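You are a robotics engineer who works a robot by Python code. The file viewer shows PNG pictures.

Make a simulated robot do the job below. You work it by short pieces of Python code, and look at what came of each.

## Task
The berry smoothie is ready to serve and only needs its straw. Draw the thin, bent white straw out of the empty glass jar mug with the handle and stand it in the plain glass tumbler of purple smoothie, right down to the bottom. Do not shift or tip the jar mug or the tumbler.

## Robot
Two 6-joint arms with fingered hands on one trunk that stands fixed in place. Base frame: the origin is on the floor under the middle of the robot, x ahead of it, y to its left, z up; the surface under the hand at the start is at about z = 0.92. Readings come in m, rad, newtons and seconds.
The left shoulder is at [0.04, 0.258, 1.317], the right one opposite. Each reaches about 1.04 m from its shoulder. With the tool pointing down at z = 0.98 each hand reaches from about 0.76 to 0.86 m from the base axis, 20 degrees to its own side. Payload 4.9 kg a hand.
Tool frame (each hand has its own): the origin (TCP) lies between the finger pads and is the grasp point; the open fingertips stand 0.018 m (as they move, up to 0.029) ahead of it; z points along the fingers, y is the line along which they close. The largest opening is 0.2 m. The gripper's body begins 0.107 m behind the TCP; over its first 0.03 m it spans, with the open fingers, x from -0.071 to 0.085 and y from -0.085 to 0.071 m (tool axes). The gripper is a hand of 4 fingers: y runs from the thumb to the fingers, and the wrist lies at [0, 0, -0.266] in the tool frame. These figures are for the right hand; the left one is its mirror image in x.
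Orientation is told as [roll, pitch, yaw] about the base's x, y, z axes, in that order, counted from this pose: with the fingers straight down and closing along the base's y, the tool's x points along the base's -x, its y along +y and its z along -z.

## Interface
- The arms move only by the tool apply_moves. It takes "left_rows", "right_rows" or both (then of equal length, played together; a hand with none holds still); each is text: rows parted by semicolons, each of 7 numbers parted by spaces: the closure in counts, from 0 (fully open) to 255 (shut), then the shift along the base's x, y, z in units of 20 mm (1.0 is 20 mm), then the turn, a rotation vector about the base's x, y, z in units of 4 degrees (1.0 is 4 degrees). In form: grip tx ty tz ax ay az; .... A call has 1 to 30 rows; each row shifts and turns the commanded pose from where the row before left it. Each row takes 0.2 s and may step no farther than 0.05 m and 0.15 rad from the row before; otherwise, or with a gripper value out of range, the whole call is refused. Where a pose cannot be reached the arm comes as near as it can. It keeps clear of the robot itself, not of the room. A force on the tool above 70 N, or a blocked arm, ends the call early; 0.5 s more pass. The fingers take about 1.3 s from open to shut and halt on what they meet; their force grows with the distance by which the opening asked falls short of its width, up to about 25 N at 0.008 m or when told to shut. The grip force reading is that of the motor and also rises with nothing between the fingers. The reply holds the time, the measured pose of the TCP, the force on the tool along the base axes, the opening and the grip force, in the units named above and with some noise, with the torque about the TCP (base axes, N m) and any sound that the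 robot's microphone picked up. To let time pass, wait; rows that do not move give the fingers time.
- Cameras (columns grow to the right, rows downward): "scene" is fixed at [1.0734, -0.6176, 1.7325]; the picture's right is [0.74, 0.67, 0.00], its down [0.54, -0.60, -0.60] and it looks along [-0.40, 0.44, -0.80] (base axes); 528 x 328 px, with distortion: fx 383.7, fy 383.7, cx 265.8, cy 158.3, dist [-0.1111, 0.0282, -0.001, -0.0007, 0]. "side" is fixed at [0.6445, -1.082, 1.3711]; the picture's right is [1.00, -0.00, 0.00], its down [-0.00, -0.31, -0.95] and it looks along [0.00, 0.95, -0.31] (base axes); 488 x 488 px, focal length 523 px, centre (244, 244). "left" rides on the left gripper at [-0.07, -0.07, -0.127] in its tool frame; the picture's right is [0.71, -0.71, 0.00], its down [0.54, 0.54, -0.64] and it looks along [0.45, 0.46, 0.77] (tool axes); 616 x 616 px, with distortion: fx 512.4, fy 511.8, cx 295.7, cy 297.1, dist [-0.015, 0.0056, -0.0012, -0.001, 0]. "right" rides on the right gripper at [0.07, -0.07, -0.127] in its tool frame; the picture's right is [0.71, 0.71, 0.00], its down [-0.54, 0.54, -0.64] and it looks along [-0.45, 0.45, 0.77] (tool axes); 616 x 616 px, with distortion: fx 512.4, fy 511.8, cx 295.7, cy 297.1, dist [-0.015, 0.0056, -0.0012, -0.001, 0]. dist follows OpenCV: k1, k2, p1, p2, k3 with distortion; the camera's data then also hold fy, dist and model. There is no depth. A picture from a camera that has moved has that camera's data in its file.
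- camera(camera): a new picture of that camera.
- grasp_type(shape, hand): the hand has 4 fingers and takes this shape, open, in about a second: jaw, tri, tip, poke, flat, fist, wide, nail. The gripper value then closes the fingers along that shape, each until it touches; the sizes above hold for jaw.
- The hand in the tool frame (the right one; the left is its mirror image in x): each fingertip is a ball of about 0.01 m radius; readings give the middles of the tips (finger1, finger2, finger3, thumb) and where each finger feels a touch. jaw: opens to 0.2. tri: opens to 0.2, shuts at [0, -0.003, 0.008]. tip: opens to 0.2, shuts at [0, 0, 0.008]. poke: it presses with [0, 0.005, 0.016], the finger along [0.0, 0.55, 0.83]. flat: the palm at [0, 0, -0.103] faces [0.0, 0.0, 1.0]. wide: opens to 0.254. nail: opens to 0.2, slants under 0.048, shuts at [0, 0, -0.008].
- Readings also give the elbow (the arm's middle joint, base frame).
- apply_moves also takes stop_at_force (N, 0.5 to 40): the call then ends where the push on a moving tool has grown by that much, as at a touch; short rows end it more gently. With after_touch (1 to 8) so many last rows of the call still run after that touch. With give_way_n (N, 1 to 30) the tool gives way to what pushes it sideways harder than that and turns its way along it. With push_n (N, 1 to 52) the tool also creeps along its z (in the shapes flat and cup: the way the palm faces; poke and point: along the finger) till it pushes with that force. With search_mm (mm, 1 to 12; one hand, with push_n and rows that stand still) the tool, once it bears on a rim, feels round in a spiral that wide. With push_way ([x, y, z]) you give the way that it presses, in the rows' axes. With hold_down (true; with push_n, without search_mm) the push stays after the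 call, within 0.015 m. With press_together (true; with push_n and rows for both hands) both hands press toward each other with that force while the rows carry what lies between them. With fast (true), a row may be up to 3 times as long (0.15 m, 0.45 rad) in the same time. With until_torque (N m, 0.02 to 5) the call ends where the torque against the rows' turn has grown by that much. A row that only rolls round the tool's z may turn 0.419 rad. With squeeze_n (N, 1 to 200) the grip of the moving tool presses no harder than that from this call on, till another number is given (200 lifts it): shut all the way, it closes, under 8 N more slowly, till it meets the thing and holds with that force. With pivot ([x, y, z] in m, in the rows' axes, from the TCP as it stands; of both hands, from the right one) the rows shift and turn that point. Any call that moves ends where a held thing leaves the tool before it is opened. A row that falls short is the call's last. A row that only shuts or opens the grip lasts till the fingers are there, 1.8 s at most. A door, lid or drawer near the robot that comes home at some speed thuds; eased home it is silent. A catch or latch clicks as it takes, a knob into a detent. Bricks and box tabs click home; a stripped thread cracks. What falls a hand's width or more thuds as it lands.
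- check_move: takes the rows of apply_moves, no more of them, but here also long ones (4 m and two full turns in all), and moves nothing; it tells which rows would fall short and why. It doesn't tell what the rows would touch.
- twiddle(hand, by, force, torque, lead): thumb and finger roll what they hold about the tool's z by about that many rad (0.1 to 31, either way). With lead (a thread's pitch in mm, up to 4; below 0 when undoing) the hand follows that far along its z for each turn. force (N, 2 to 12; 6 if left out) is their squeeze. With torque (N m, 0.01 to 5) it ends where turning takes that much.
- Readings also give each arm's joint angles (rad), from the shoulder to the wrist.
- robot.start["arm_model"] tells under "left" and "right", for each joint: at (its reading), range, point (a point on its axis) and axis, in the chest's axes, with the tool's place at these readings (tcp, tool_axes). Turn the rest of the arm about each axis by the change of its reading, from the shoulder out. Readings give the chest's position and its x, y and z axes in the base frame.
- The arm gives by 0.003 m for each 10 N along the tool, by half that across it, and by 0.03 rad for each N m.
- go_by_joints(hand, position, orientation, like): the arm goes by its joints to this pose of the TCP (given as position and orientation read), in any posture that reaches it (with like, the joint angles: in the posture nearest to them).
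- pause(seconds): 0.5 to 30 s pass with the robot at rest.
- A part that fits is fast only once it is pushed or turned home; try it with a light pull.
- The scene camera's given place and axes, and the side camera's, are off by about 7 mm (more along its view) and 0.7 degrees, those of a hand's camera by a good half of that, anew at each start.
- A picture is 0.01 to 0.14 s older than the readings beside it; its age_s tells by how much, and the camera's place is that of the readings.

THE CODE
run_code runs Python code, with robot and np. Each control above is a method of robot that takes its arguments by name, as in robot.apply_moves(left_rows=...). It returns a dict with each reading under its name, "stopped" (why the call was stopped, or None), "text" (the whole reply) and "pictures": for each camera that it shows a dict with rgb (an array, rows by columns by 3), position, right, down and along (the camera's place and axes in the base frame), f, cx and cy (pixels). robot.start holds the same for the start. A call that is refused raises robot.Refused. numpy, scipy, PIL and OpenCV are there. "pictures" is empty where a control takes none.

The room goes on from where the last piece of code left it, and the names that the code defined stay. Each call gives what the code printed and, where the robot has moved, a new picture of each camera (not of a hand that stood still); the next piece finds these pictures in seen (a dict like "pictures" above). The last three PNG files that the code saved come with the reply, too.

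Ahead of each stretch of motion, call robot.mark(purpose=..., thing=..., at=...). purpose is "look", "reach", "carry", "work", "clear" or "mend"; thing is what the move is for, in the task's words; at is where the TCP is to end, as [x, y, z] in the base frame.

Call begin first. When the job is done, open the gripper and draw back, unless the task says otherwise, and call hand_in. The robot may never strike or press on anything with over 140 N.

Request:
begin()

```text
The code runs in /workdir/runs/start0.
time_s: 0.0
left_position: [0.7383, 0.0095, 1.109]
left_orientation: [0.002, 0.0, -0.354]
left_ft_force: [0.4, 0.2, -0.4]
left_wrist_torque: [0.0, -0.02, 0.01]
left_gripper_width: 0.2001
left_gripper_force: 0.1
left_shape: jaw
left_fingertips: [[-0.11, 0.0, 0.0081], [-0.0002, 0.1097, 0.008], [0.1097, 0.0, 0.0083], [0.0, -0.1101, 0.0079]]
left_joint angles: [1.248, -0.37, 0.0, 0.74, 1.0, -2.676, 2.641]
left_elbow: [0.3814, 0.1211, 1.2403]
right_position: [0.4133, -0.4689, 1.2304]
right_orientation: [-0.002, 0.001, -0.356]
right_ft_force: [0.2, 0.8, -0.4]
right_wrist_torque: [-0.01, 0.01, 0.0]
right_gripper_width: 0.2
right_gripper_force: 0.0
right_shape: jaw
right_fingertips: [[0.1088, -0.0005, 0.0081], [-0.0006, 0.1081, 0.0083], [-0.1091, 0.0006, 0.0077], [0.0005, -0.1096, 0.0085]]
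right_joint angles: [0.243, 1.95, 0.0, 2.026, -1.785, 1.993, 1.691]
right_elbow: [0.041, -0.6037, 1.4616]
chest position: [0.0007, 0.0007, 1.3168]
chest axes: [[1.0, 0.0, 0.0], [0.0, 1.0, 0.0], [0.0, 0.0, 1.0]]
at 0 s; pictures: scene, right, left, side
```

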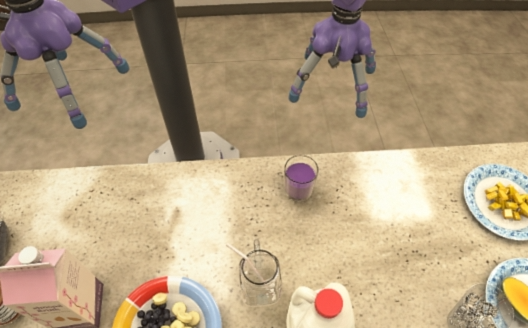

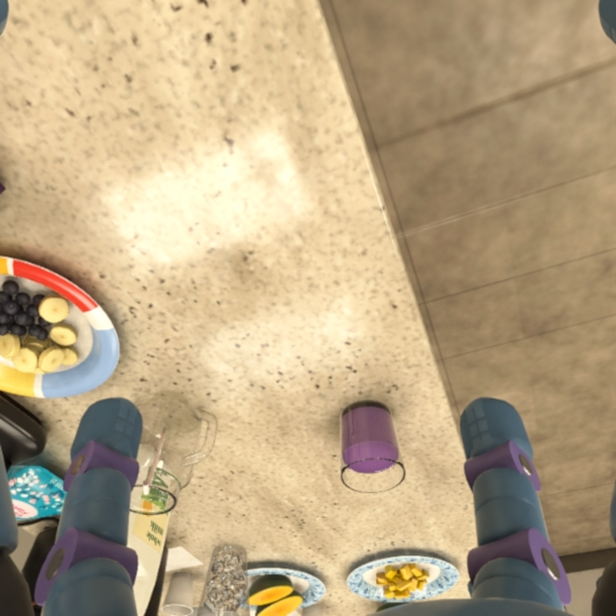

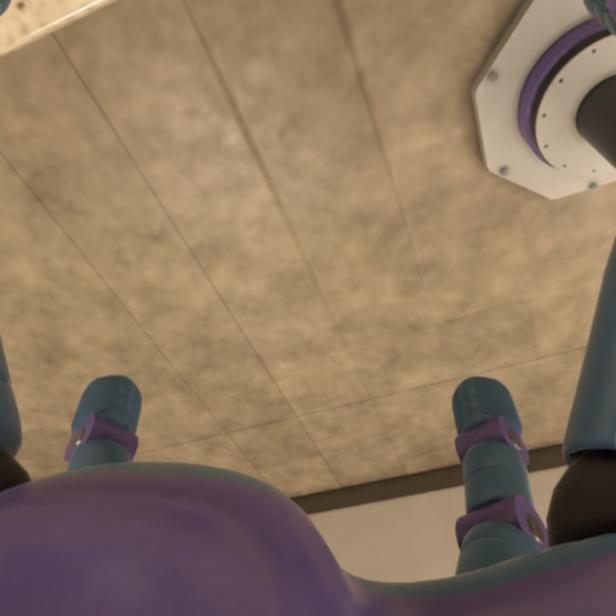

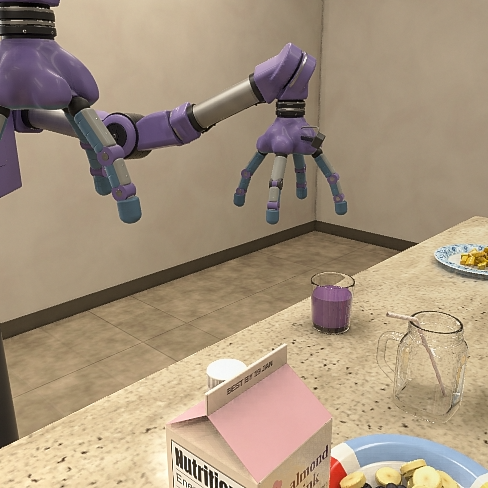

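```python
from PIL import Image
import cv2
P = robot.start["pictures"]
for k,v in P.items():
    print(k, {a:(b if a!='rgb' else b.shape) for a,b in v.items()})
print(robot.start.keys())
print(robot.start["arm_model"])
def crop(p, box, s, name):
    im = Image.fromarray(p['rgb']).crop(box)
    im = im.resize((int(im.width*s), int(im.height*s)), Image.LANCZOS)
    im.save(name)
crop(P['scene'], (200,130,360,328), 5, 'a.png')
crop(P['side'], (290,250,488,440), 5, 'b.png')
crop(P['right'], (100,370,430,616), 3, 'c.png')
```

```text
scene {'position': array([ 1.0734, -0.6176,  1.7325]), 'right': array([0.7449, 0.6672, 0.    ]), 'down': array([ 0.5355, -0.5979, -0.5965]), 'along': array([-0.398 ,  0.4443, -0.8026]), 'f': 383.7, 'cx': 265.8, 'cy': 158.3, 'fy': 383.7, 'dist': array([-0.1111,  0.0282, -0.001 , -0.0007,  0.    ]), 'model': 'radial', 'age_s': 0.101, 'rgb': (328, 528, 3)}
right {'position': array([ 0.321 , -0.509 ,  1.3566]), 'right': array([-4.166e-01,  9.091e-01,  5.000e-04]), 'down': array([0.6972, 0.3192, 0.6419]), 'along': array([ 0.5833,  0.2678, -0.7669]), 'f': 512.4, 'cx': 295.7, 'cy': 297.1, 'fy': 511.8, 'dist': array([-0.015 ,  0.0056, -0.0012, -0.001 ,  0.    ]), 'model': 'radial', 'age_s': 0.04, 'rgb': (616, 616, 3)}
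left {'position': array([ 0.7793, -0.0797,  1.2369]), 'right': array([-0.909 , -0.4167, -0.0017]), 'down': array([-0.3199,  0.6952,  0.6437]), 'along': array([-0.2671,  0.5857, -0.7652]), 'f': 512.4, 'cx': 295.7, 'cy': 297.1, 'fy': 511.8, 'dist': array([-0.015 ,  0.0056, -0.0012, -0.001 ,  0.    ]), 'model': 'radial', 'age_s': 0.032, 'rgb': (616, 616, 3)}
side {'position': array([ 0.6445, -1.082 ,  1.3711]), 'right': array([ 1.    , -0.0035,  0.    ]), 'down': array([-0.0011, -0.31  , -0.9507]), 'along': array([ 0.0033,  0.9507, -0.31  ]), 'f': 523.2, 'cx': 244.0, 'cy': 244.0, 'age_s': 0.086, 'rgb': (488, 488, 3)}
dict_keys(['stopped', 'text', 'time_s', 'left_position', 'left_orientation', 'left_ft_force', 'left_wrist_torque', 'left_gripper_width', 'left_gripper_force', 'left_shape', 'left_fingertips', 'left_joint angles', 'left_elbow', 'right_position', 'right_orientation', 'right_ft_force', 'right_wrist_torque', 'right_gripper_width', 'right_gripper_force', 'right_shape', 'right_fingertips', 'right_joint angles', 'right_elbow', 'chest position', 'chest axes', 'pictures', 'arm_model'])
{'left': {'at': [1.24739, -0.36931, 0.0, 0.73967, 1.00025, -2.67542, 2.64033], 'range': [[-1.15192, 2.96706], [-0.40143, 2.56563], [0.0, 0.0], [0.03491, 2.51327], [-2.86234, 2.86234], [-2.86234, 2.86234], [-3.00197, 3.00197]], 'point': [[0.04, 0.1816, 0.0], [0.04, 0.2581, 0.0], [0.139, 0.2177, -0.0332], [0.3804, 0.1234, -0.0796], [0.5027, 0.0815, -0.0556], [0.7373, 0.0094, 0.0581], [0.7374, 0.0094, 0.0031]], 'axis': [[0.0, -1.0, 0.0], [0.3179, 0.0, 0.9481], [0.0, 0.0, 0.0], [-0.3422, -0.9326, 0.1147], [-0.8675, 0.2666, -0.42], [-0.8571, -0.1256, 0.4996], [-0.0006, -0.0005, 1.0]], 'slides': [False, False, False, False, False, False, False], 'tcp': [0.7375, 0.0095, -0.2077], 'tool_axes': [[-0.9373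, 0.3485, -0.0004], [0.3485, 0.9373, 0.0006], [0.0006, 0.0005, -1.0]]}, 'right': {'at': [0.24278, 1.95041, 0.0, 2.02703, -1.78477, 1.99352, 1.69105], 'range': [[-1.15192, 2.96706], [-0.40143, 2.56563], [0.0, 0.0], [0.03491, 2.51327], [-2.86234, 2.86234], [-2.86234, 2.86234], [-3.00197, 3.00197]], 'point': [[0.04, -0.1817, 0.0], [0.04, -0.2581, 0.0], [0.03, -0.3621, 0.0403], [0.0386, -0.6047, 0.1421], [0.1659, -0.5799, 0.1634], [0.4123, -0.4692, 0.1789], [0.4122, -0.4692, 0.1239]], 'axis': [[0.0, -1.0, 0.0], [-0.9707, 0.0, -0.2404], [0.0, 0.0, 0.0], [-0.2233, 0.3705, 0.9016], [0.9106, 0.4092, 0.0573], [0.2023, 0.8421, -0.4999], [-0.0003, 0.0004, -1.0]], 'slides': [False, False, False, False, False, False, False], 'tcp': [0.4122, -0.4691, -0.0868], 'tool_axes': [[-0.9372, 0.3487, 0.0004], [0.3487, 0.9372, 0.0003], [-0.0003, 0.0004, -1.0]]}}
at 0 s; pictures: a.png, b.png, c.png
```

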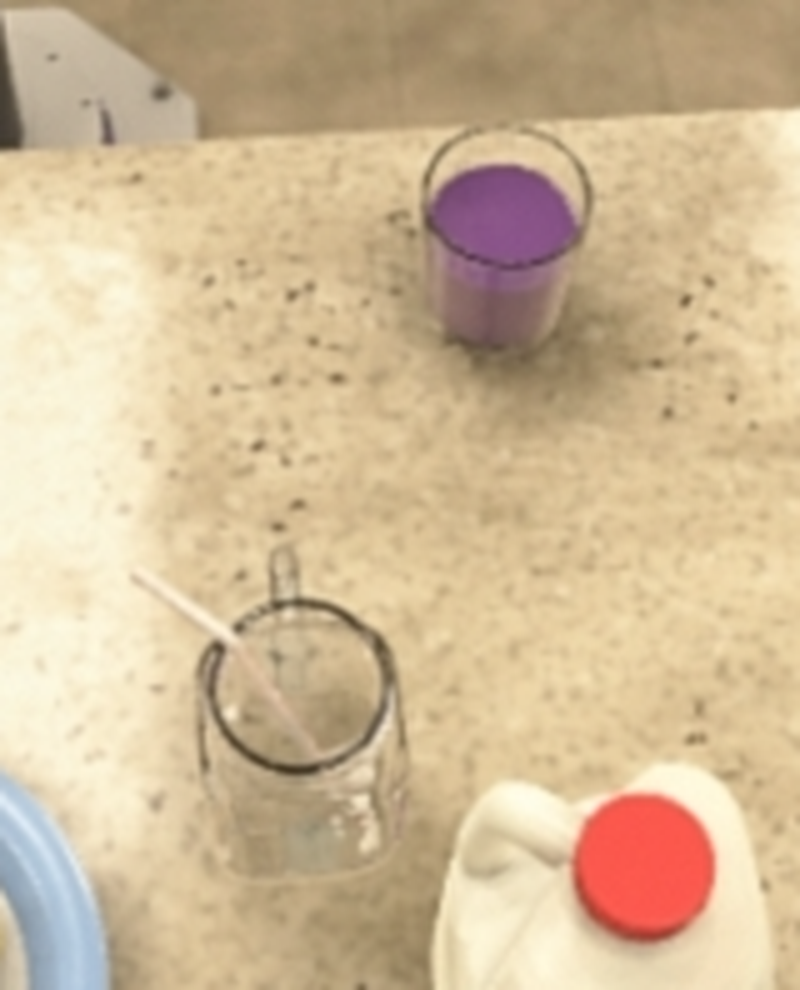

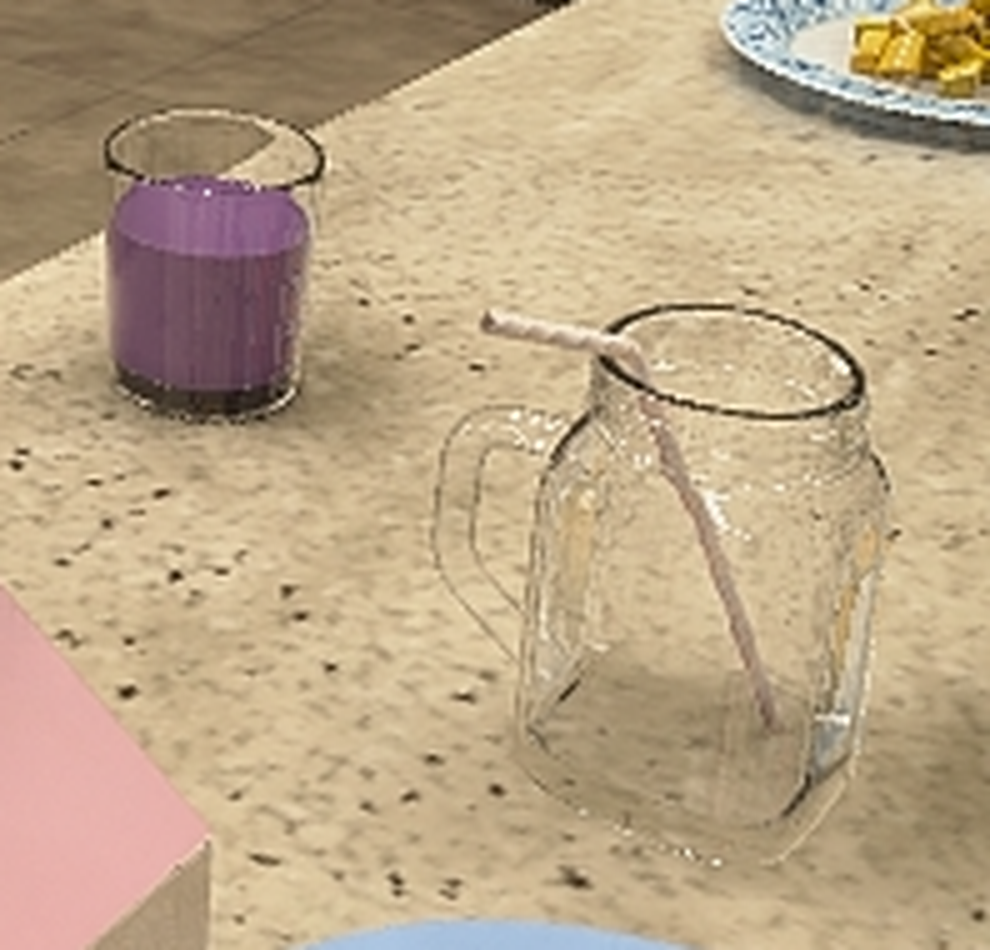

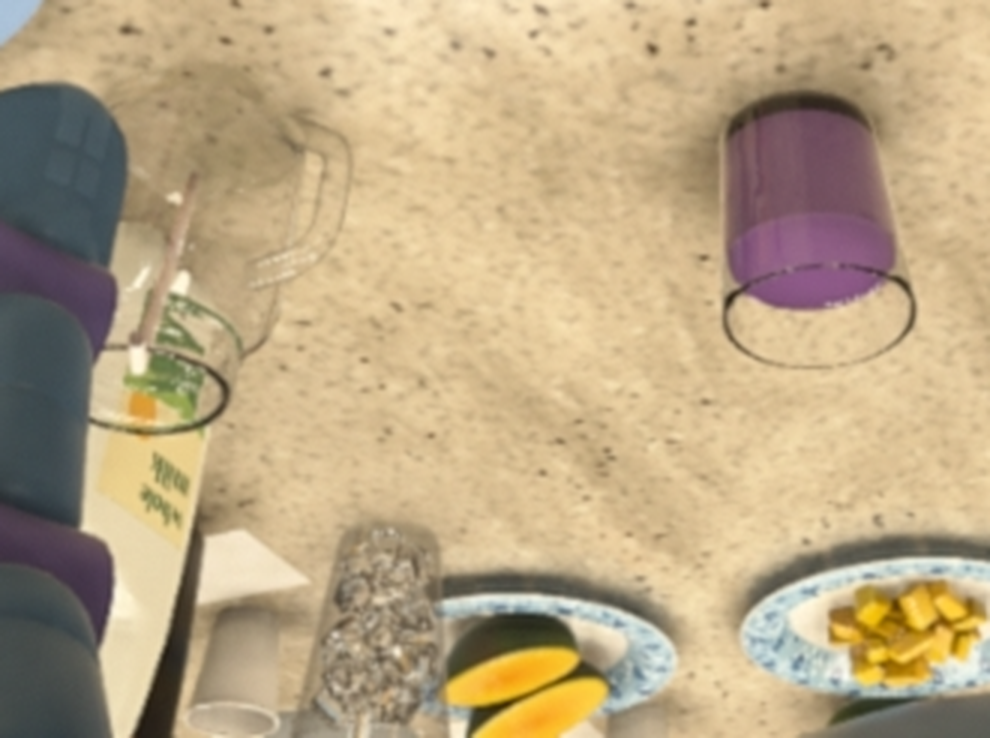

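```python
def K_of(p):
    return np.array([[p['f'],0,p['cx']],[0,p.get('fy',p['f']),p['cy']],[0,0,1.]])
def R_of(p):
    R=np.array([p['right'],p['down'],p['along']],float)
    u,s,vt=np.linalg.svd(R); return u@vt
def ray(p,uv):
    d=np.array(p.get('dist',np.zeros(5)),float)
    xy=cv2.undistortPoints(np.array([[uv]],float),K_of(p),d)[0,0]
    v=R_of(p).T@np.array([xy[0],xy[1],1.]); return np.array(p['position'],float), v/np.linalg.norm(v)
def proj(p,X):
    X=np.atleast_2d(np.array(X,float))
    Xc=(X-p['position'])@R_of(p).T
    d=np.array(p.get('dist',np.zeros(5)),float)
    return cv2.projectPoints(Xc,np.zeros(3),np.zeros(3),K_of(p),d)[0][:,0]
def tri(obs):
    A=np.zeros((3,3));b=np.zeros(3);rs=[]
    for p,uv in obs:
        o,v=ray(p,uv);M=np.eye(3)-np.outer(v,v);A+=M;b+=M@o;rs.append((o,M))
    X=np.linalg.solve(A,b)
    return X,[round(float(np.linalg.norm(M@(X-o))),4) for o,M in rs]
def onz(p,uv,z):
    o,v=ray(p,uv);return o+v*(z-o[2])/v[2]
def avg(cam,n=6):
    ps=[robot.camera(camera=cam)['pictures'][cam] for i in range(n)]
    q=dict(ps[-1]); q['rgb']=np.mean([x['rgb'].astype(float) for x in ps],0).round().astype(np.uint8); return q
S=avg('scene');D=avg('side');Rr=avg('right')
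sc=lambda x,y:(200+x/5-.5,130+y/5-.5)
sd=lambda x,y:(290+x/5-.5,250+y/5-.5)
rr=lambda x,y:(100+x/3-.5,370+y/3-.5)
print('tip',tri([(S,sc(135,573)),(D,sd(486,321))]))
print('bend',tri([(S,sc(232,638)),(D,sd(628,345))]))
print('jar rim',tri([(S,sc(298,686)),(D,sd(731,361))]))
print('tumbler rim',tri([(S,sc(508,196)),(D,sd(215,151))]), tri([(S,sc(508,196)),(D,sd(215,151)),(Rr,rr(820,315))]))
print('liq',tri([(S,sc(503,218)),(D,sd(211,216))]))
print('bottom',tri([(Rr,rr(193,175)),(D,sd(772,724))]))
crop(S, (215,225,300,315), 10, 'a.png')
crop(D, (370,295,480,430), 7, 'b.png')
crop(Rr, (110,390,230,530), 7, 'c.png')
```

```text
tip (array([ 0.82996559, -0.45140128,  1.07207058]), [0.0065, 0.0065])
bend (array([ 0.87078611, -0.44326404,  1.06105832]), [0.0068, 0.0068])
jar rim (array([ 0.89996172, -0.43937383,  1.05454632]), [0.0074, 0.0074])
tumbler rim (array([ 0.80414994, -0.19362759,  1.01661036]), [0.0061, 0.0061]) (array([ 0.80296574, -0.18741283,  1.0134433 ]), [0.0058, 0.0079, 0.0039])
liq (array([ 0.80261895, -0.19134003,  0.99133594]), [0.0083, 0.0083])
bottom (array([ 0.93775216, -0.42743205,  0.92819861]), [0.0008, 0.0008])
at 0 s; pictures: a.png, b.png, c.png
```

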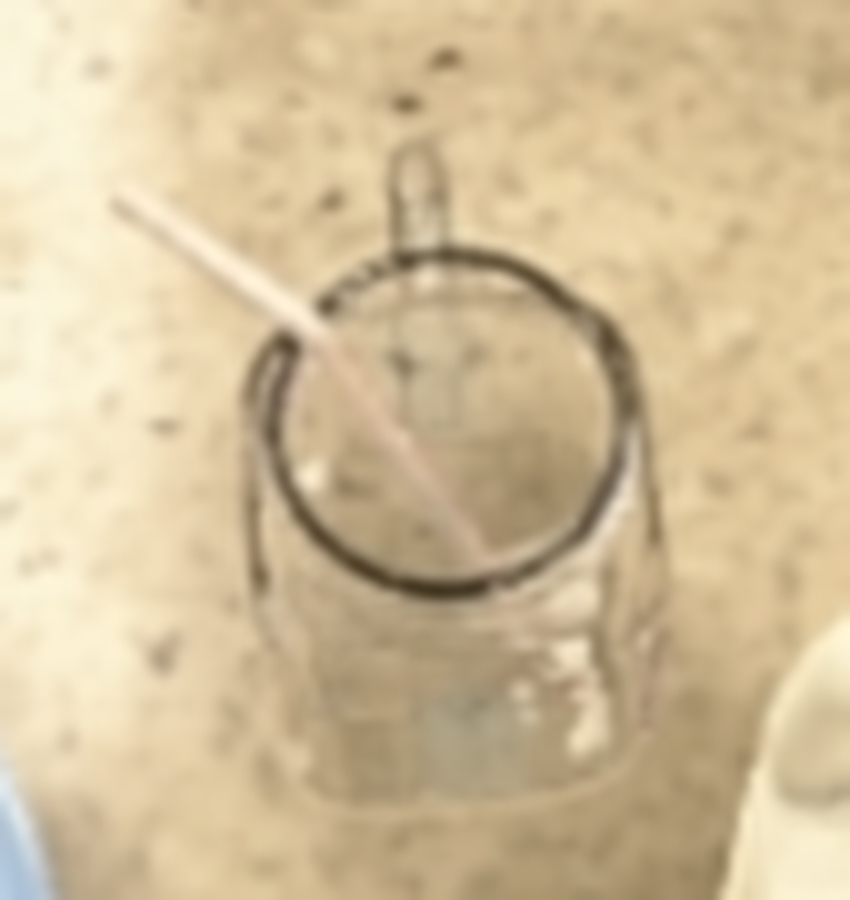

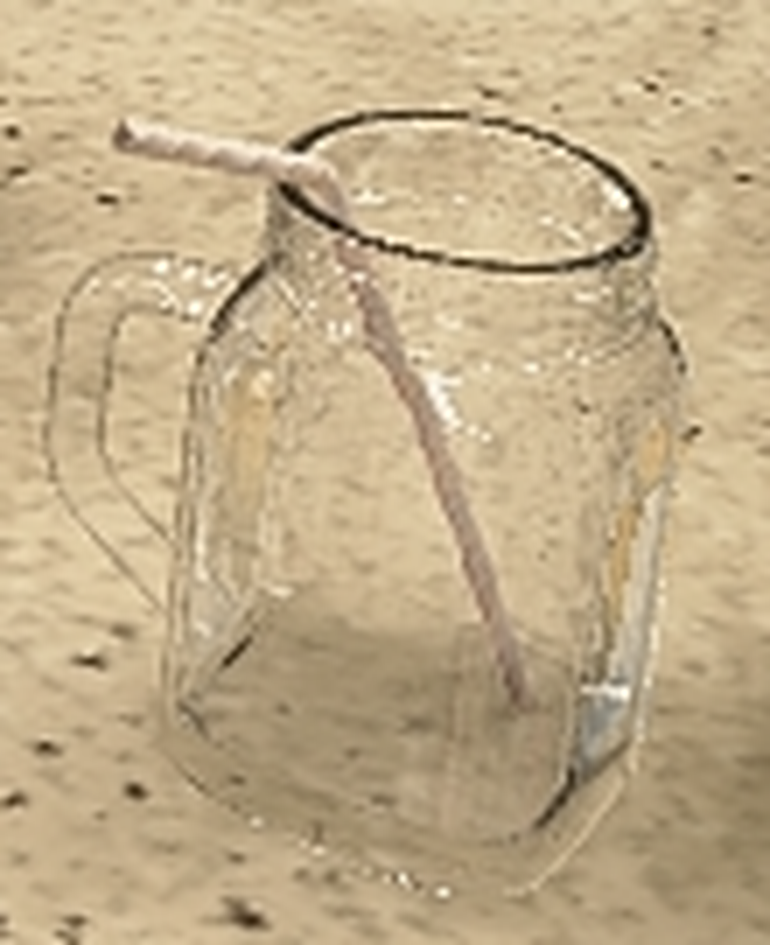

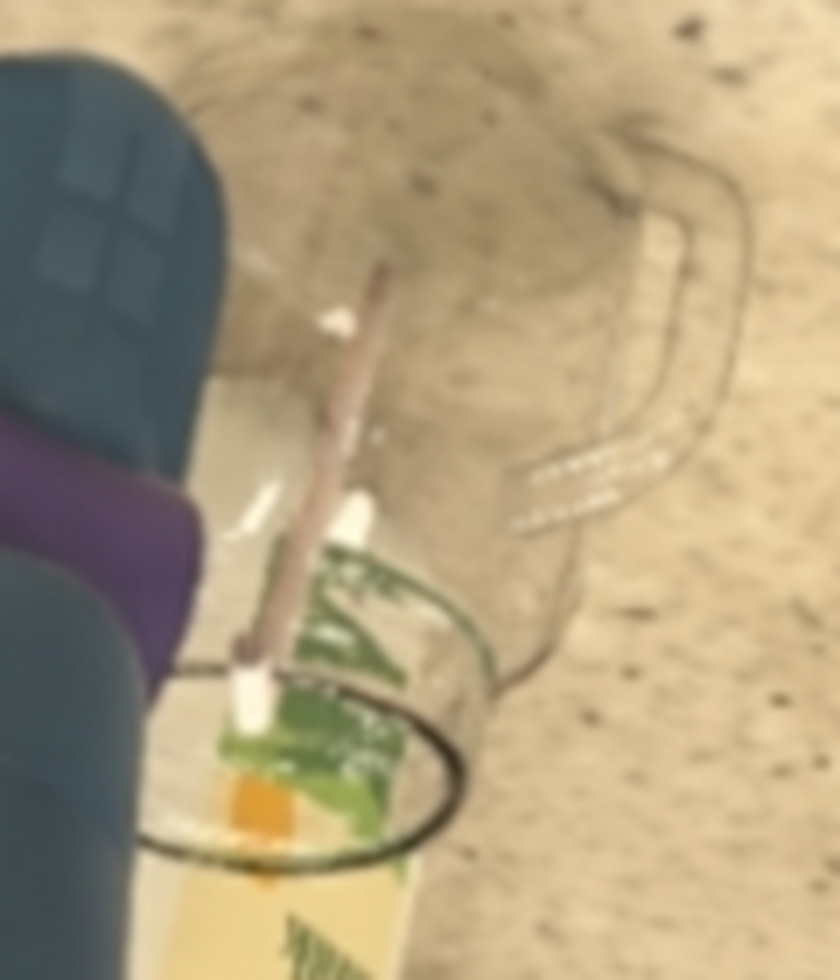

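```python
from scipy.spatial.transform import Rotation as Rot
from scipy.optimize import least_squares
AM=robot.start['arm_model']['right']
CH=np.array(robot.start['chest position'])
def fk(q):
    T=np.eye(4); pts=[]
    for i in range(7):
        a=np.array(AM['axis'][i]);p=np.array(AM['point'][i])
        pts.append(T[:3,:3]@p+T[:3,3]+CH)
        if np.linalg.norm(a)<.5: continue
        R=Rot.from_rotvec(a/np.linalg.norm(a)*(q[i]-AM['at'][i])).as_matrix()
        M=np.eye(4);M[:3,:3]=R;M[:3,3]=p-R@p;T=T@M
    return T[:3,:3]@np.array(AM['tcp'])+T[:3,3]+CH, T[:3,:3]@np.array(AM['tool_axes']).T, pts
R0=np.diag([-1.,1,-1])
def Rrpy(o): return Rot.from_euler('xyz',o).as_matrix()@R0
idx=[0,1,3,4,5,6]
lo=np.array([AM['range'][i][0] for i in idx]);hi=np.array([AM['range'][i][1] for i in idx])
def ik(p,R,q0):
    def f(x):
        q=np.zeros(7);q[idx]=x
        a,b,_=fk(q)
        return np.r_[(a-p)*10,Rot.from_matrix(b@R.T).as_rotvec()]
    s=least_squares(f,np.clip(np.array(q0)[idx],lo+1e-4,hi-1e-4),bounds=(lo,hi))
    q=np.zeros(7);q[idx]=s.x
    return q,np.linalg.norm(s.fun)
q0=np.array(robot.start['right_joint angles'])
print(fk(q0)[:2],Rrpy(robot.start['right_orientation']))
for z in (1.1,1.15,1.18,1.2): print('cap',z,onz(S,sc(644,862),z), onz(S,sc(510,785),z-.03))
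print('carton',tri([(S,(29,255)),(D,(227,368))]))
print('counter edge',onz(S,(0,171),.92),onz(S,(528,141),.92),onz(D,(20,440),.92),onz(D,(474,217),.92),onz(Rr,(320,0),.92),onz(Rr,(460,440),.92))
def tool(az,t,roll=0):
    return Rot.from_euler('z',az,degrees=True).as_matrix()@Rot.from_euler('y',-t,degrees=True).as_matrix()@R0@Rot.from_euler('z',roll,degrees=True).as_matrix()
G=np.array([0.846,-0.448,1.068])
for t in (10,15,20,25,30,40,50,60):
    q,e=ik(G,tool(12,t),q0); q2,e2=ik(G+[-.06,-.01,.16],tool(12,t),q); q3,e3=ik([0.73,-0.2,1.07],tool(12,t),q2); q4,e4=ik([0.73,-0.2,1.19],tool(12,t),q3)
    print(t,np.round(q,2),round(e,3),'|',np.round(q2,2),round(e2,3),'|',np.round(q3,2),round(e3,3),'|',round(e4,3))
Image.fromarray(S['rgb']).resize((1584,984),Image.LANCZOS).save('a.png')
Image.fromarray(D['rgb']).resize((1220,1220),Image.LANCZOS).save('b.png')
```

```text
(array([ 0.41329426, -0.46870694,  1.23017163]), array([[-9.37013737e-01,  3.49199247e-01,  8.33680389e-04],
       [ 3.49200001e-01,  9.37013622e-01,  7.12973769e-04],
       [-5.52839799e-04,  9.88917169e-04, -9.99999523e-01]])) [[-0.93729796  0.34852527 -0.00163435]
 [ 0.34852766  0.93729725 -0.00152607]
 [ 0.001      -0.002      -0.9999975 ]]
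cap 1.1 [ 1.03062207 -0.41691365  1.1       ] [ 0.97709383 -0.41675189  1.07      ]
cap 1.15 [ 1.03400372 -0.43277818  1.15      ] [ 0.98436222 -0.43191024  1.12      ]
cap 1.18 [ 1.03603272 -0.4422969   1.18      ] [ 0.98872326 -0.44100524  1.15      ]
cap 1.2 [ 1.03738538 -0.44864272  1.2       ] [ 0.99163061 -0.44706858  1.17      ]
carton (array([ 0.62838943, -0.70779417,  1.14620047]), [0.0046, 0.0046])
counter edge [ 0.16393897 -0.67996016  0.92      ] [1.19257906 0.38217846 0.92      ] [ 0.35655423 -0.5158382   0.92      ] [1.41024685 0.58649319 0.92      ] [ 0.38134833 -0.46091582  0.92      ] [ 0.80085009 -0.0251486   0.92      ]
10 [ 0.99  0.47  0.    0.88 -2.86  1.75  0.55] 0.558 | [ 0.99  0.61  0.    1.25 -2.86  2.06  0.63] 0.624 | [ 0.62  0.28  0.    1.56 -2.86  2.    0.88] 0.713 | 0.772
15 [ 0.96  0.47  0.    0.93 -2.86  1.73  0.57] 0.483 | [ 0.97  0.61  0.    1.27 -2.86  2.03  0.64] 0.547 | [ 0.59  0.28  0.    1.6  -2.86  1.95  0.88] 0.661 | 0.719
20 [ 0.93  0.47  0.    0.98 -2.86  1.71  0.59] 0.409 | [ 0.96  0.62  0.    1.3  -2.86  2.01  0.65] 0.47 | [ 0.56  0.28  0.    1.65 -2.86  1.9   0.89] 0.61 | 0.667
25 [ 0.91  0.47  0.    1.03 -2.86  1.68  0.61] 0.336 | [ 0.94  0.62  0.    1.33 -2.86  1.98  0.67] 0.394 | [ 0.53  0.28  0.    1.69 -2.86  1.84  0.89] 0.56 | 0.616
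30 [ 0.87  0.47  0.    1.08 -2.86  1.65  0.64] 0.265 | [ 0.92  0.62  0.    1.36 -2.86  1.95  0.69] 0.319 | [ 0.5   0.27  0.    1.73 -2.86  1.78  0.9 ] 0.512 | 0.566
40 [ 0.8   0.47  0.    1.18 -2.86  1.56  0.72] 0.129 | [ 0.88  0.63  0.    1.44 -2.86  1.87  0.75] 0.174 | [ 0.42  0.26  0.    1.81 -2.86  1.63  0.93] 0.42 | 0.472
50 [ 0.71  0.48  0.    1.3  -2.86  1.43  0.83] 0.006 | [ 0.81  0.63  0.    1.53 -2.86  1.77  0.85] 0.038 | [ 0.34  0.24  0.    1.88 -2.86  1.45  0.96] 0.334 | 0.386
60 [ 0.59  0.52  0.    1.37 -2.67  1.16  0.91] 0.0 | [ 0.68  0.7   0.    1.62 -2.69  1.49  1.01] 0.0 | [ 0.25  0.2   0.    1.93 -2.86  1.24  0.99] 0.253 | 0.308
at 0 s; pictures: a.png, b.png
```

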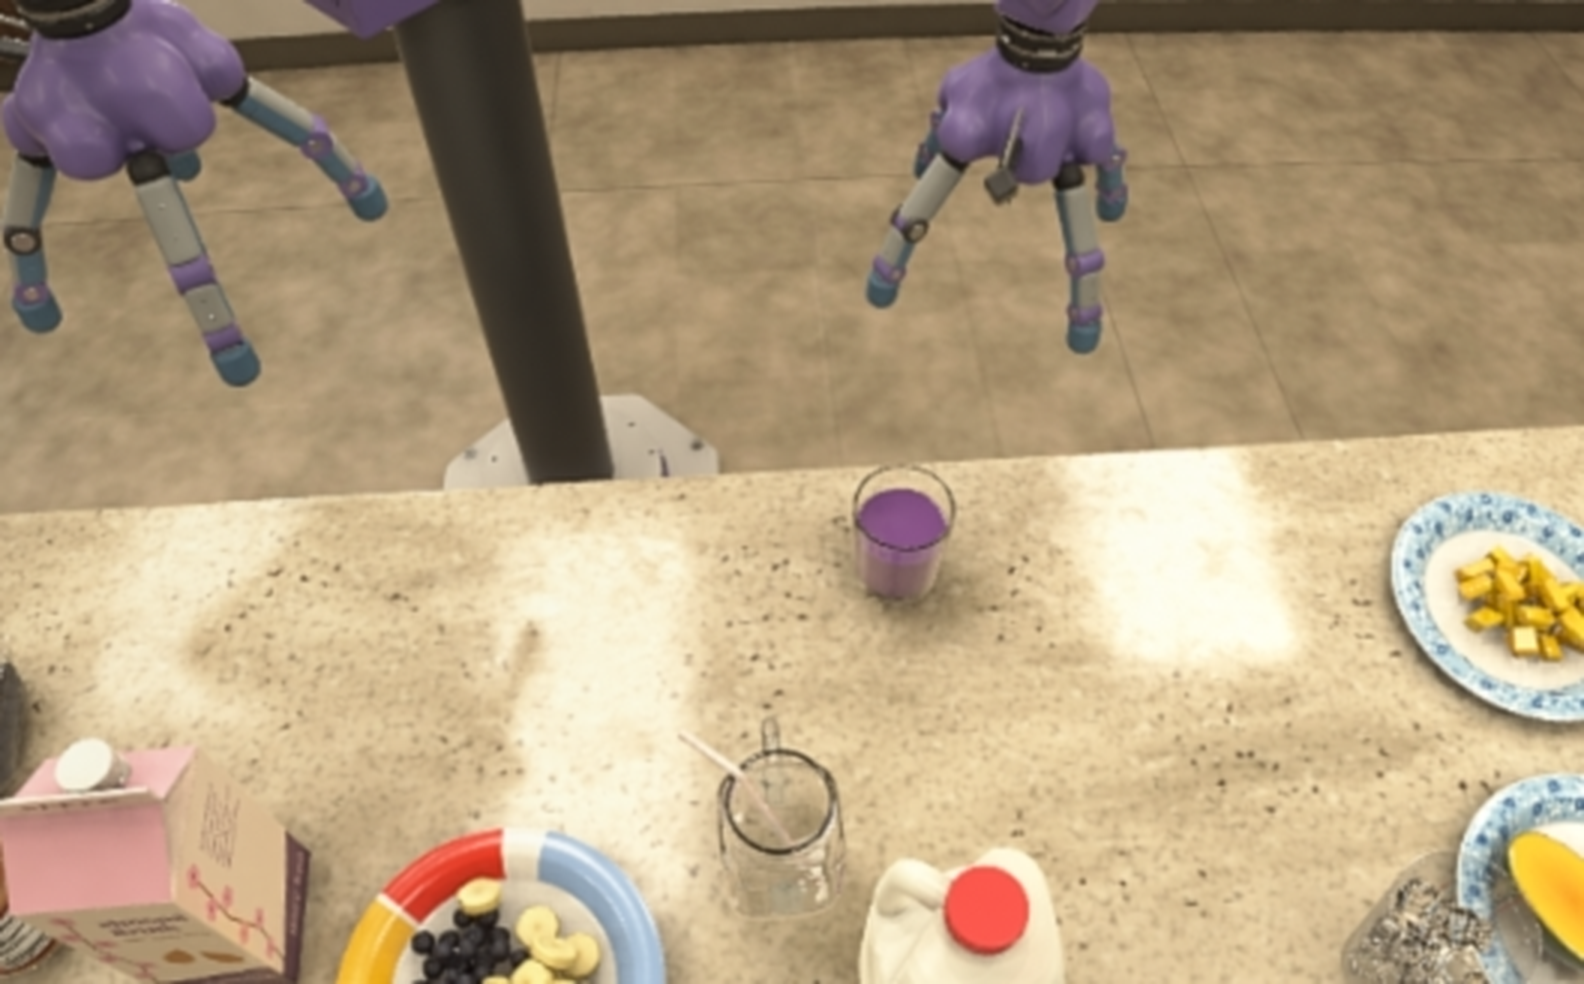

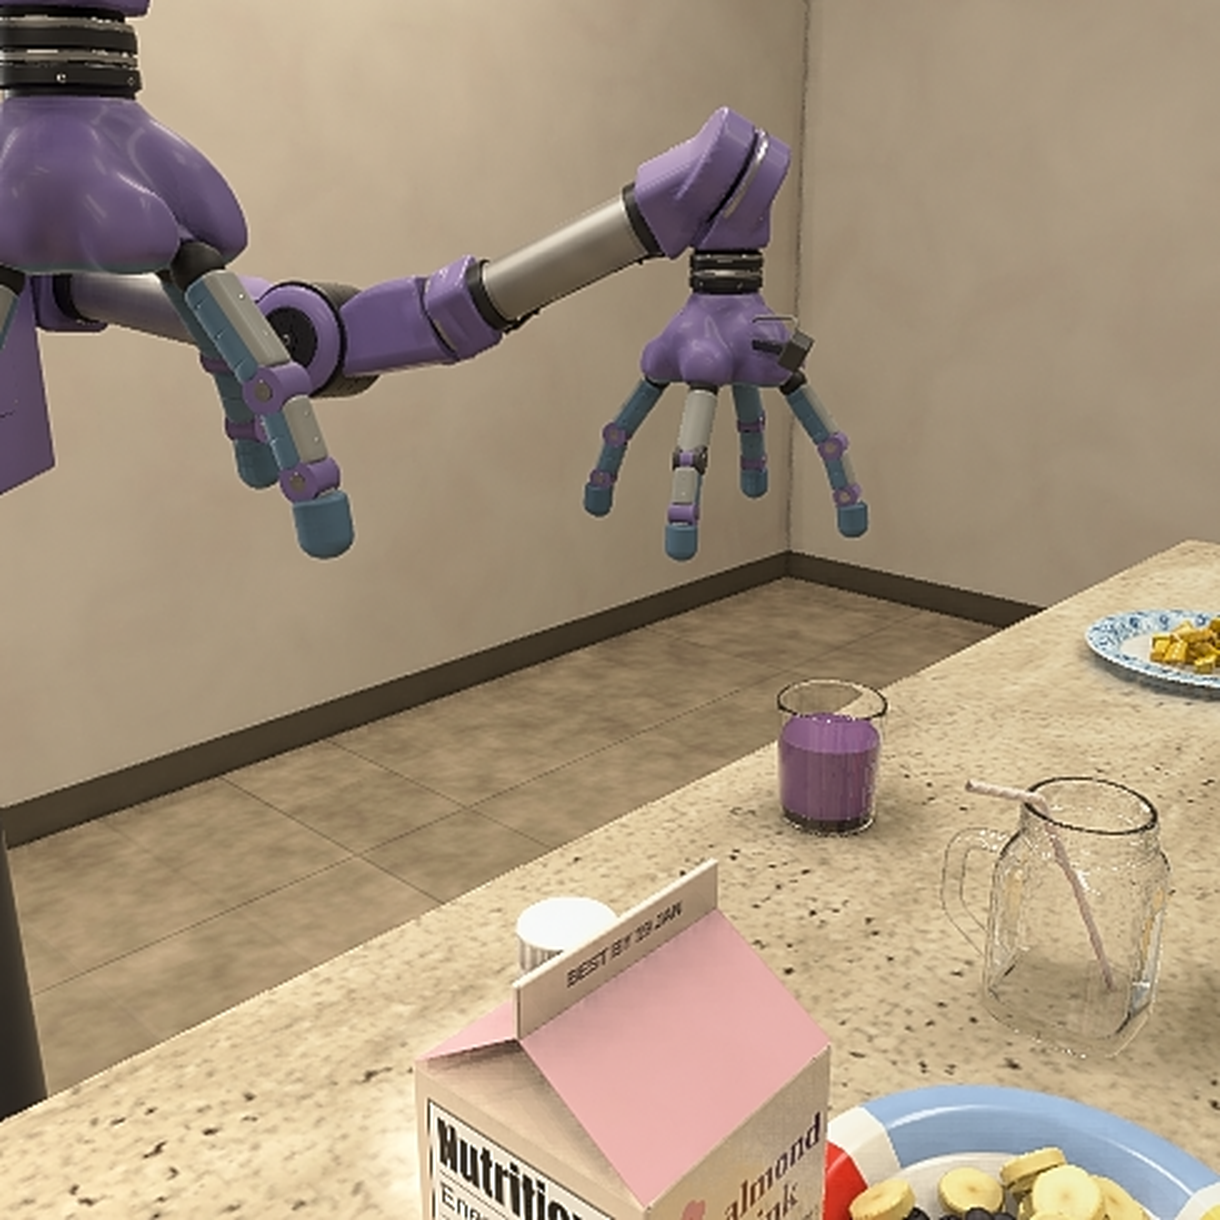

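```python
import time
def ikall(p,R):
    out=[]
    for s in ([0.6,0.8,0,1.2,-2,1.5,0.5],[0.3,1.6,0,1.2,-1.5,1.5,0.5],[0.8,0.4,0,1.2,1.5,-1.5,0],[0.8,0.4,0,1.2,-1,-1.5,0],[0.8,0.4,0,1.2,2.5,1.5,0],[1.2,2.0,0,1.2,-1,1.5,0],[1.2,2.0,0,1.2,1,-1.5,0]):
        q,e=ik(p,R,s)
        if e<1e-3 and not any(np.abs(q-o)[:6].max()<.02 for o in out): out.append(q)
    return out
t0=time.time()
for az in (-30,-10,12,30,50,70):
  for t in (30,45,60,75):
    print(az,t,'G',[list(np.round(q[idx],2)) for q in ikall(G,tool(az,t))])
print(time.time()-t0)
```

```text
-30 30 G [[np.float64(1.0), np.float64(0.21), np.float64(1.04), np.float64(0.53), np.float64(-1.89), np.float64(-0.61)], [np.float64(1.0), np.float64(0.21), np.float64(1.04), np.float64(2.46), np.float64(1.89), np.float64(1.32)]]
-30 45 G [[np.float64(0.79), np.float64(0.19), np.float64(1.3), np.float64(0.32), np.float64(-1.65), np.float64(-0.67)], [np.float64(0.79), np.float64(0.19), np.float64(1.3), np.float64(2.47), np.float64(1.65), np.float64(1.48)]]
-30 60 G [[np.float64(0.62), np.float64(0.17), np.float64(1.45), np.float64(0.05), np.float64(-1.33), np.float64(-0.71)], [np.float64(0.63), np.float64(0.17), np.float64(1.45), np.float64(2.44), np.float64(1.34), np.float64(1.68)]]
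-30 75 G [[np.float64(0.5), np.float64(0.14), np.float64(1.48), np.float64(-0.29), np.float64(-0.98), np.float64(-0.66)], [np.float64(0.5), np.float64(0.14), np.float64(1.48), np.float64(2.33), np.float64(0.98), np.float64(1.96)]]
-10 30 G [[np.float64(0.97), np.float64(0.29), np.float64(1.08), np.float64(0.76), np.float64(-1.86), np.float64(-0.96)], [np.float64(0.97), np.float64(0.29), np.float64(1.08), np.float64(2.72), np.float64(1.86), np.float64(1.0)]]
-10 45 G [[np.float64(0.75), np.float64(0.33), np.float64(1.35), np.float64(0.68), np.float64(-1.58), np.float64(-1.02)]]
-10 60 G [[np.float64(0.56), np.float64(0.35), np.float64(1.5), np.float64(0.53), np.float64(-1.21), np.float64(-1.09)]]
-10 75 G [[np.float64(0.42), np.float64(0.36), np.float64(1.54), np.float64(0.3), np.float64(-0.79), np.float64(-1.12)]]
12 30 G [[np.float64(1.0), np.float64(0.36), np.float64(0.99), np.float64(1.01), np.float64(-1.85), np.float64(-1.37)]]
12 45 G [[np.float64(0.78), np.float64(0.45), np.float64(1.24), np.float64(1.08), np.float64(-1.55), np.float64(-1.45)]]
12 60 G [[np.float64(0.59), np.float64(0.52), np.float64(1.37), np.float64(-2.67), np.float64(1.16), np.float64(0.91)], [np.float64(0.59), np.float64(0.52), np.float64(1.37), np.float64(1.11), np.float64(-1.16), np.float64(-1.6)]]
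12 75 G [[np.float64(0.45), np.float64(0.54), np.float64(1.4), np.float64(-2.33), np.float64(0.75), np.float64(0.89)], [np.float64(0.45), np.float64(0.54), np.float64(1.4), np.float64(1.2), np.float64(-0.74), np.float64(-1.87)]]
30 30 G [[np.float64(1.11), np.float64(0.39), np.float64(0.79), np.float64(1.15), np.float64(-1.88), np.float64(-1.72)]]
30 45 G [[np.float64(0.9), np.float64(0.49), np.float64(1.02), np.float64(-2.78), np.float64(1.64), np.float64(0.34)], [np.float64(0.9), np.float64(0.49), np.float64(1.02), np.float64(1.35), np.float64(-1.64), np.float64(-1.82)]]
30 60 G [[np.float64(0.73), np.float64(0.56), np.float64(1.12), np.float64(-2.35), np.float64(1.33), np.float64(0.38)], [np.float64(0.73), np.float64(0.56), np.float64(1.12), np.float64(1.54), np.float64(-1.33), np.float64(-2.02)]]
30 75 G [[np.float64(0.61), np.float64(0.59), np.float64(1.12), np.float64(-1.91), np.float64(1.06), np.float64(0.23)], [np.float64(0.61), np.float64(0.59), np.float64(1.12), np.float64(1.8), np.float64(-1.06), np.float64(-2.34)]]
50 30 G []
50 45 G [[np.float64(1.2), np.float64(0.47), np.float64(0.48), np.float64(-2.78), np.float64(1.79), np.float64(-0.25)], [np.float64(1.2), np.float64(0.47), np.float64(0.48), np.float64(1.47), np.float64(-1.79), np.float64(-2.28)]]
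50 60 G [[np.float64(1.09), np.float64(0.52), np.float64(0.52), np.float64(-2.4), np.float64(1.68), np.float64(-0.3)], [np.float64(1.09), np.float64(0.52), np.float64(0.52), np.float64(1.76), np.float64(-1.68), np.float64(-2.42)]]
50 75 G [[np.float64(1.07), np.float64(0.54), np.float64(0.37), np.float64(-2.07), np.float64(1.63), np.float64(-0.49)], [np.float64(1.07), np.float64(0.54), np.float64(0.38), np.float64(2.05), np.float64(-1.63), np.float64(-2.66)]]
70 30 G []
70 45 G []
70 60 G []
70 75 G []
3.9264965057373047
at 0 s; pictures: none, as the robot has not moved
```

```python
from PIL import ImageDraw
st=robot.start
def tips(r,h='right'):
    return np.array(r[h+'_position'])+np.array(r[h+'_fingertips'])@Rrpy(r[h+'_orientation']).T
def overlay(p,box,s,pts,name,rad=None,lines=None):
    im=Image.fromarray(p['rgb']).crop(box); im=im.resize((int(im.width*s),int(im.height*s)),Image.BICUBIC)
    d=ImageDraw.Draw(im)
    f=lambda X:(proj(p,X)+.5-np.array(box[:2]))*s
    for X in pts:
        u=f(X)[0]; z=(np.array(X)-p['position'])@R_of(p)[2]
        if z<=0: continue
        d.ellipse([u[0]-2,u[1]-2,u[0]+2,u[1]+2],fill=(255,0,0))
        if rad:
            r=rad*p['f']/z*s; d.ellipse([u[0]-r,u[1]-r,u[0]+r,u[1]+r],outline=(255,255,0))
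    for L in (lines or []):
        d.line([tuple(x) for x in f(L)],fill=(0,255,0),width=1)
    if name: im.save(name)
    return im
TP=np.r_[tips(st),tips(st,'left')]
overlay(S,(0,20,400,140),4.5,TP,'a.png',.01)
overlay(D,(70,150,370,240),6,TP,'b.png',.01)
overlay(Rr,(0,330,616,616),2.5,TP[:4],'c.png',.01)
print(TP)
```

```text
[[ 0.31113448 -0.4314612   1.22240982]
 [ 0.45152439 -0.36779995  1.22188322]
 [ 0.51575574 -0.50637374  1.22258972]
 [ 0.37461909 -0.57146649  1.22211972]
 [ 0.84148491 -0.02861658  1.10090002]
 [ 0.77652085  0.11234337  1.10121942]
 [ 0.63540786  0.04754335  1.10070002]
 [ 0.70013911 -0.09375807  1.10087982]]
at 0 s; pictures: a.png, b.png, c.png
```

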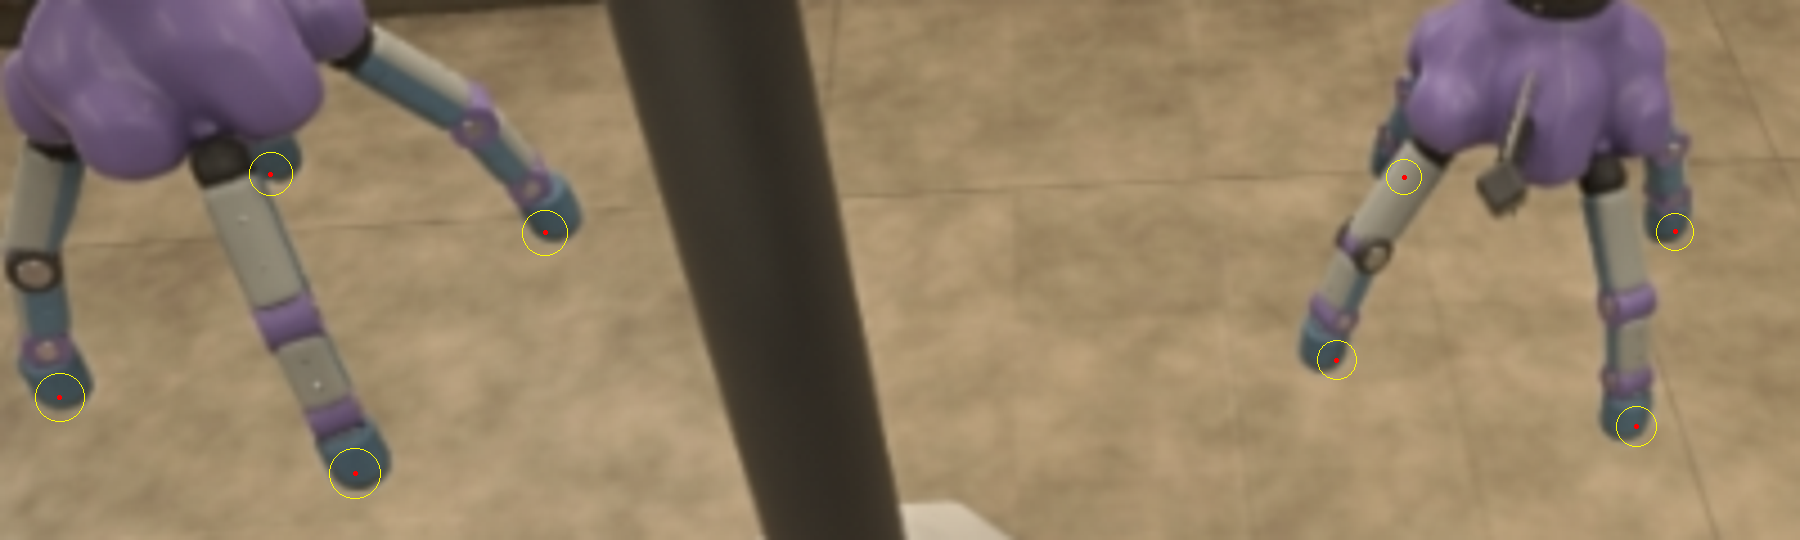

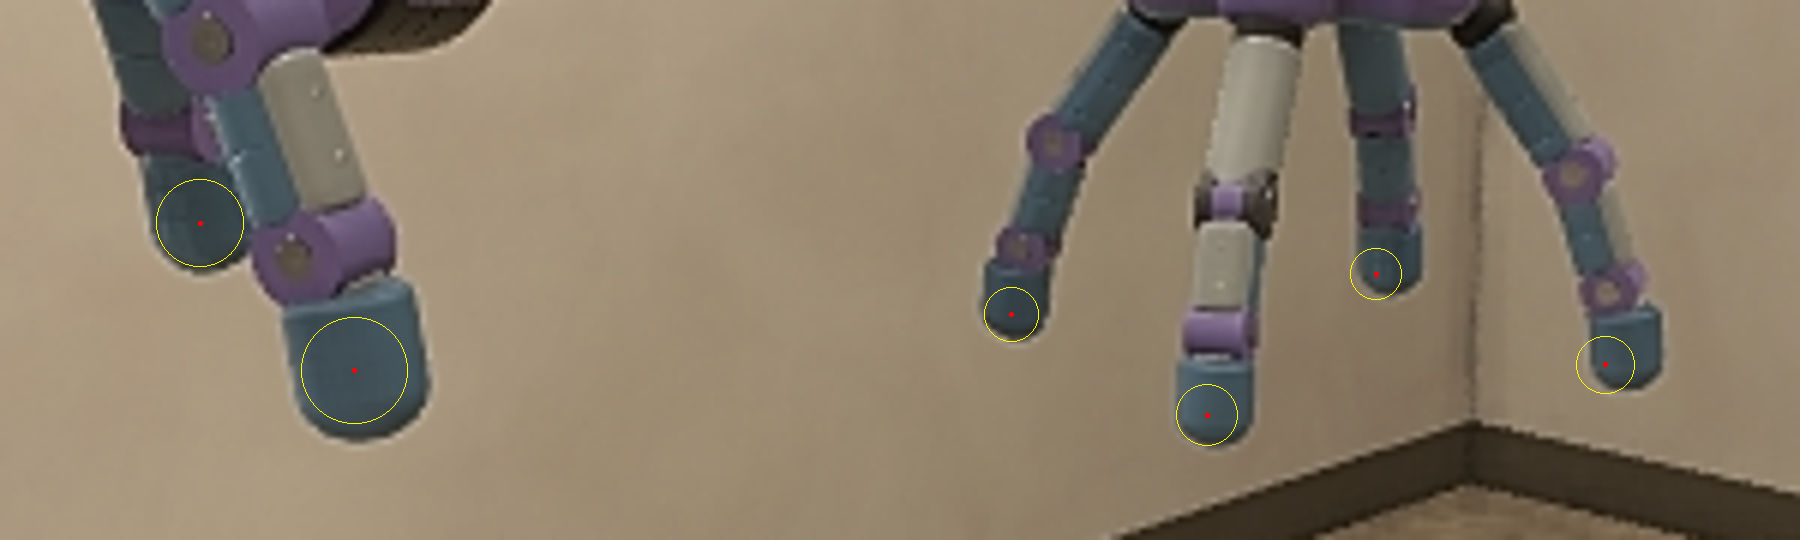

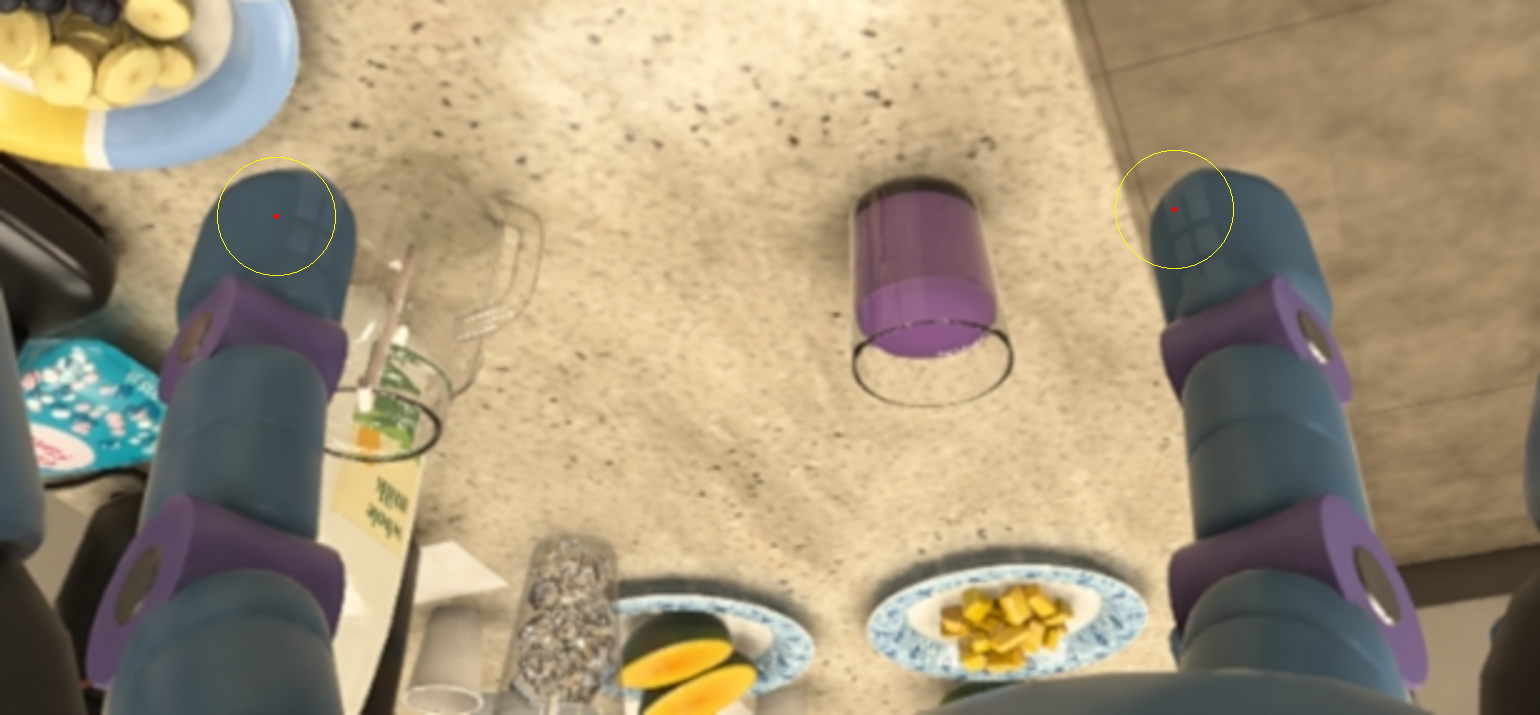

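```python
robot.mark(purpose="reach", thing="white straw", at=[0.843,-0.448,1.07])
r=robot.grasp_type(shape="tip",hand="right")
print(r['text'])
```

```text
time_s: 0.9
left_position: [0.7383, 0.0096, 1.109]
left_orientation: [0.002, 0.0, -0.354]
left_ft_force: [0.1, 0.1, 0.2]
left_wrist_torque: [0.0, -0.01, 0.02]
left_gripper_width: 0.2001
left_gripper_force: 0.0
left_shape: jaw
left_fingertips: [[-0.11, 0.0, 0.0081], [-0.0002, 0.1097, 0.008], [0.1097, 0.0, 0.0083], [0.0, -0.1101, 0.0079]]
left_joint angles: [1.248, -0.37, 0.0, 0.74, 1.0, -2.676, 2.641]
left_elbow: [0.3814, 0.1211, 1.2403]
right_position: [0.4133, -0.4689, 1.2304]
right_orientation: [-0.002, 0.001, -0.356]
right_ft_force: [0.1, -0.6, -0.3]
right_wrist_torque: [0.02, 0.02, 0.0]
right_gripper_width: 0.2
right_gripper_force: 0.0
right_shape: tip
right_fingertips: [[0.1395, 0.0009, -0.0075], [-0.0006, 0.1081, 0.0083], [-0.14, -0.0004, -0.008], [0.0005, -0.1096, 0.0085]]
right_joint angles: [0.243, 1.951, 0.0, 2.026, -1.785, 1.993, 1.691]
right_elbow: [0.041, -0.6037, 1.4616]
chest position: [0.0007, 0.0007, 1.3168]
chest axes: [[1.0, 0.0, 0.0], [0.0, 1.0, 0.0], [0.0, 0.0, 1.0]]
at 1 s; pictures: scene, side
```

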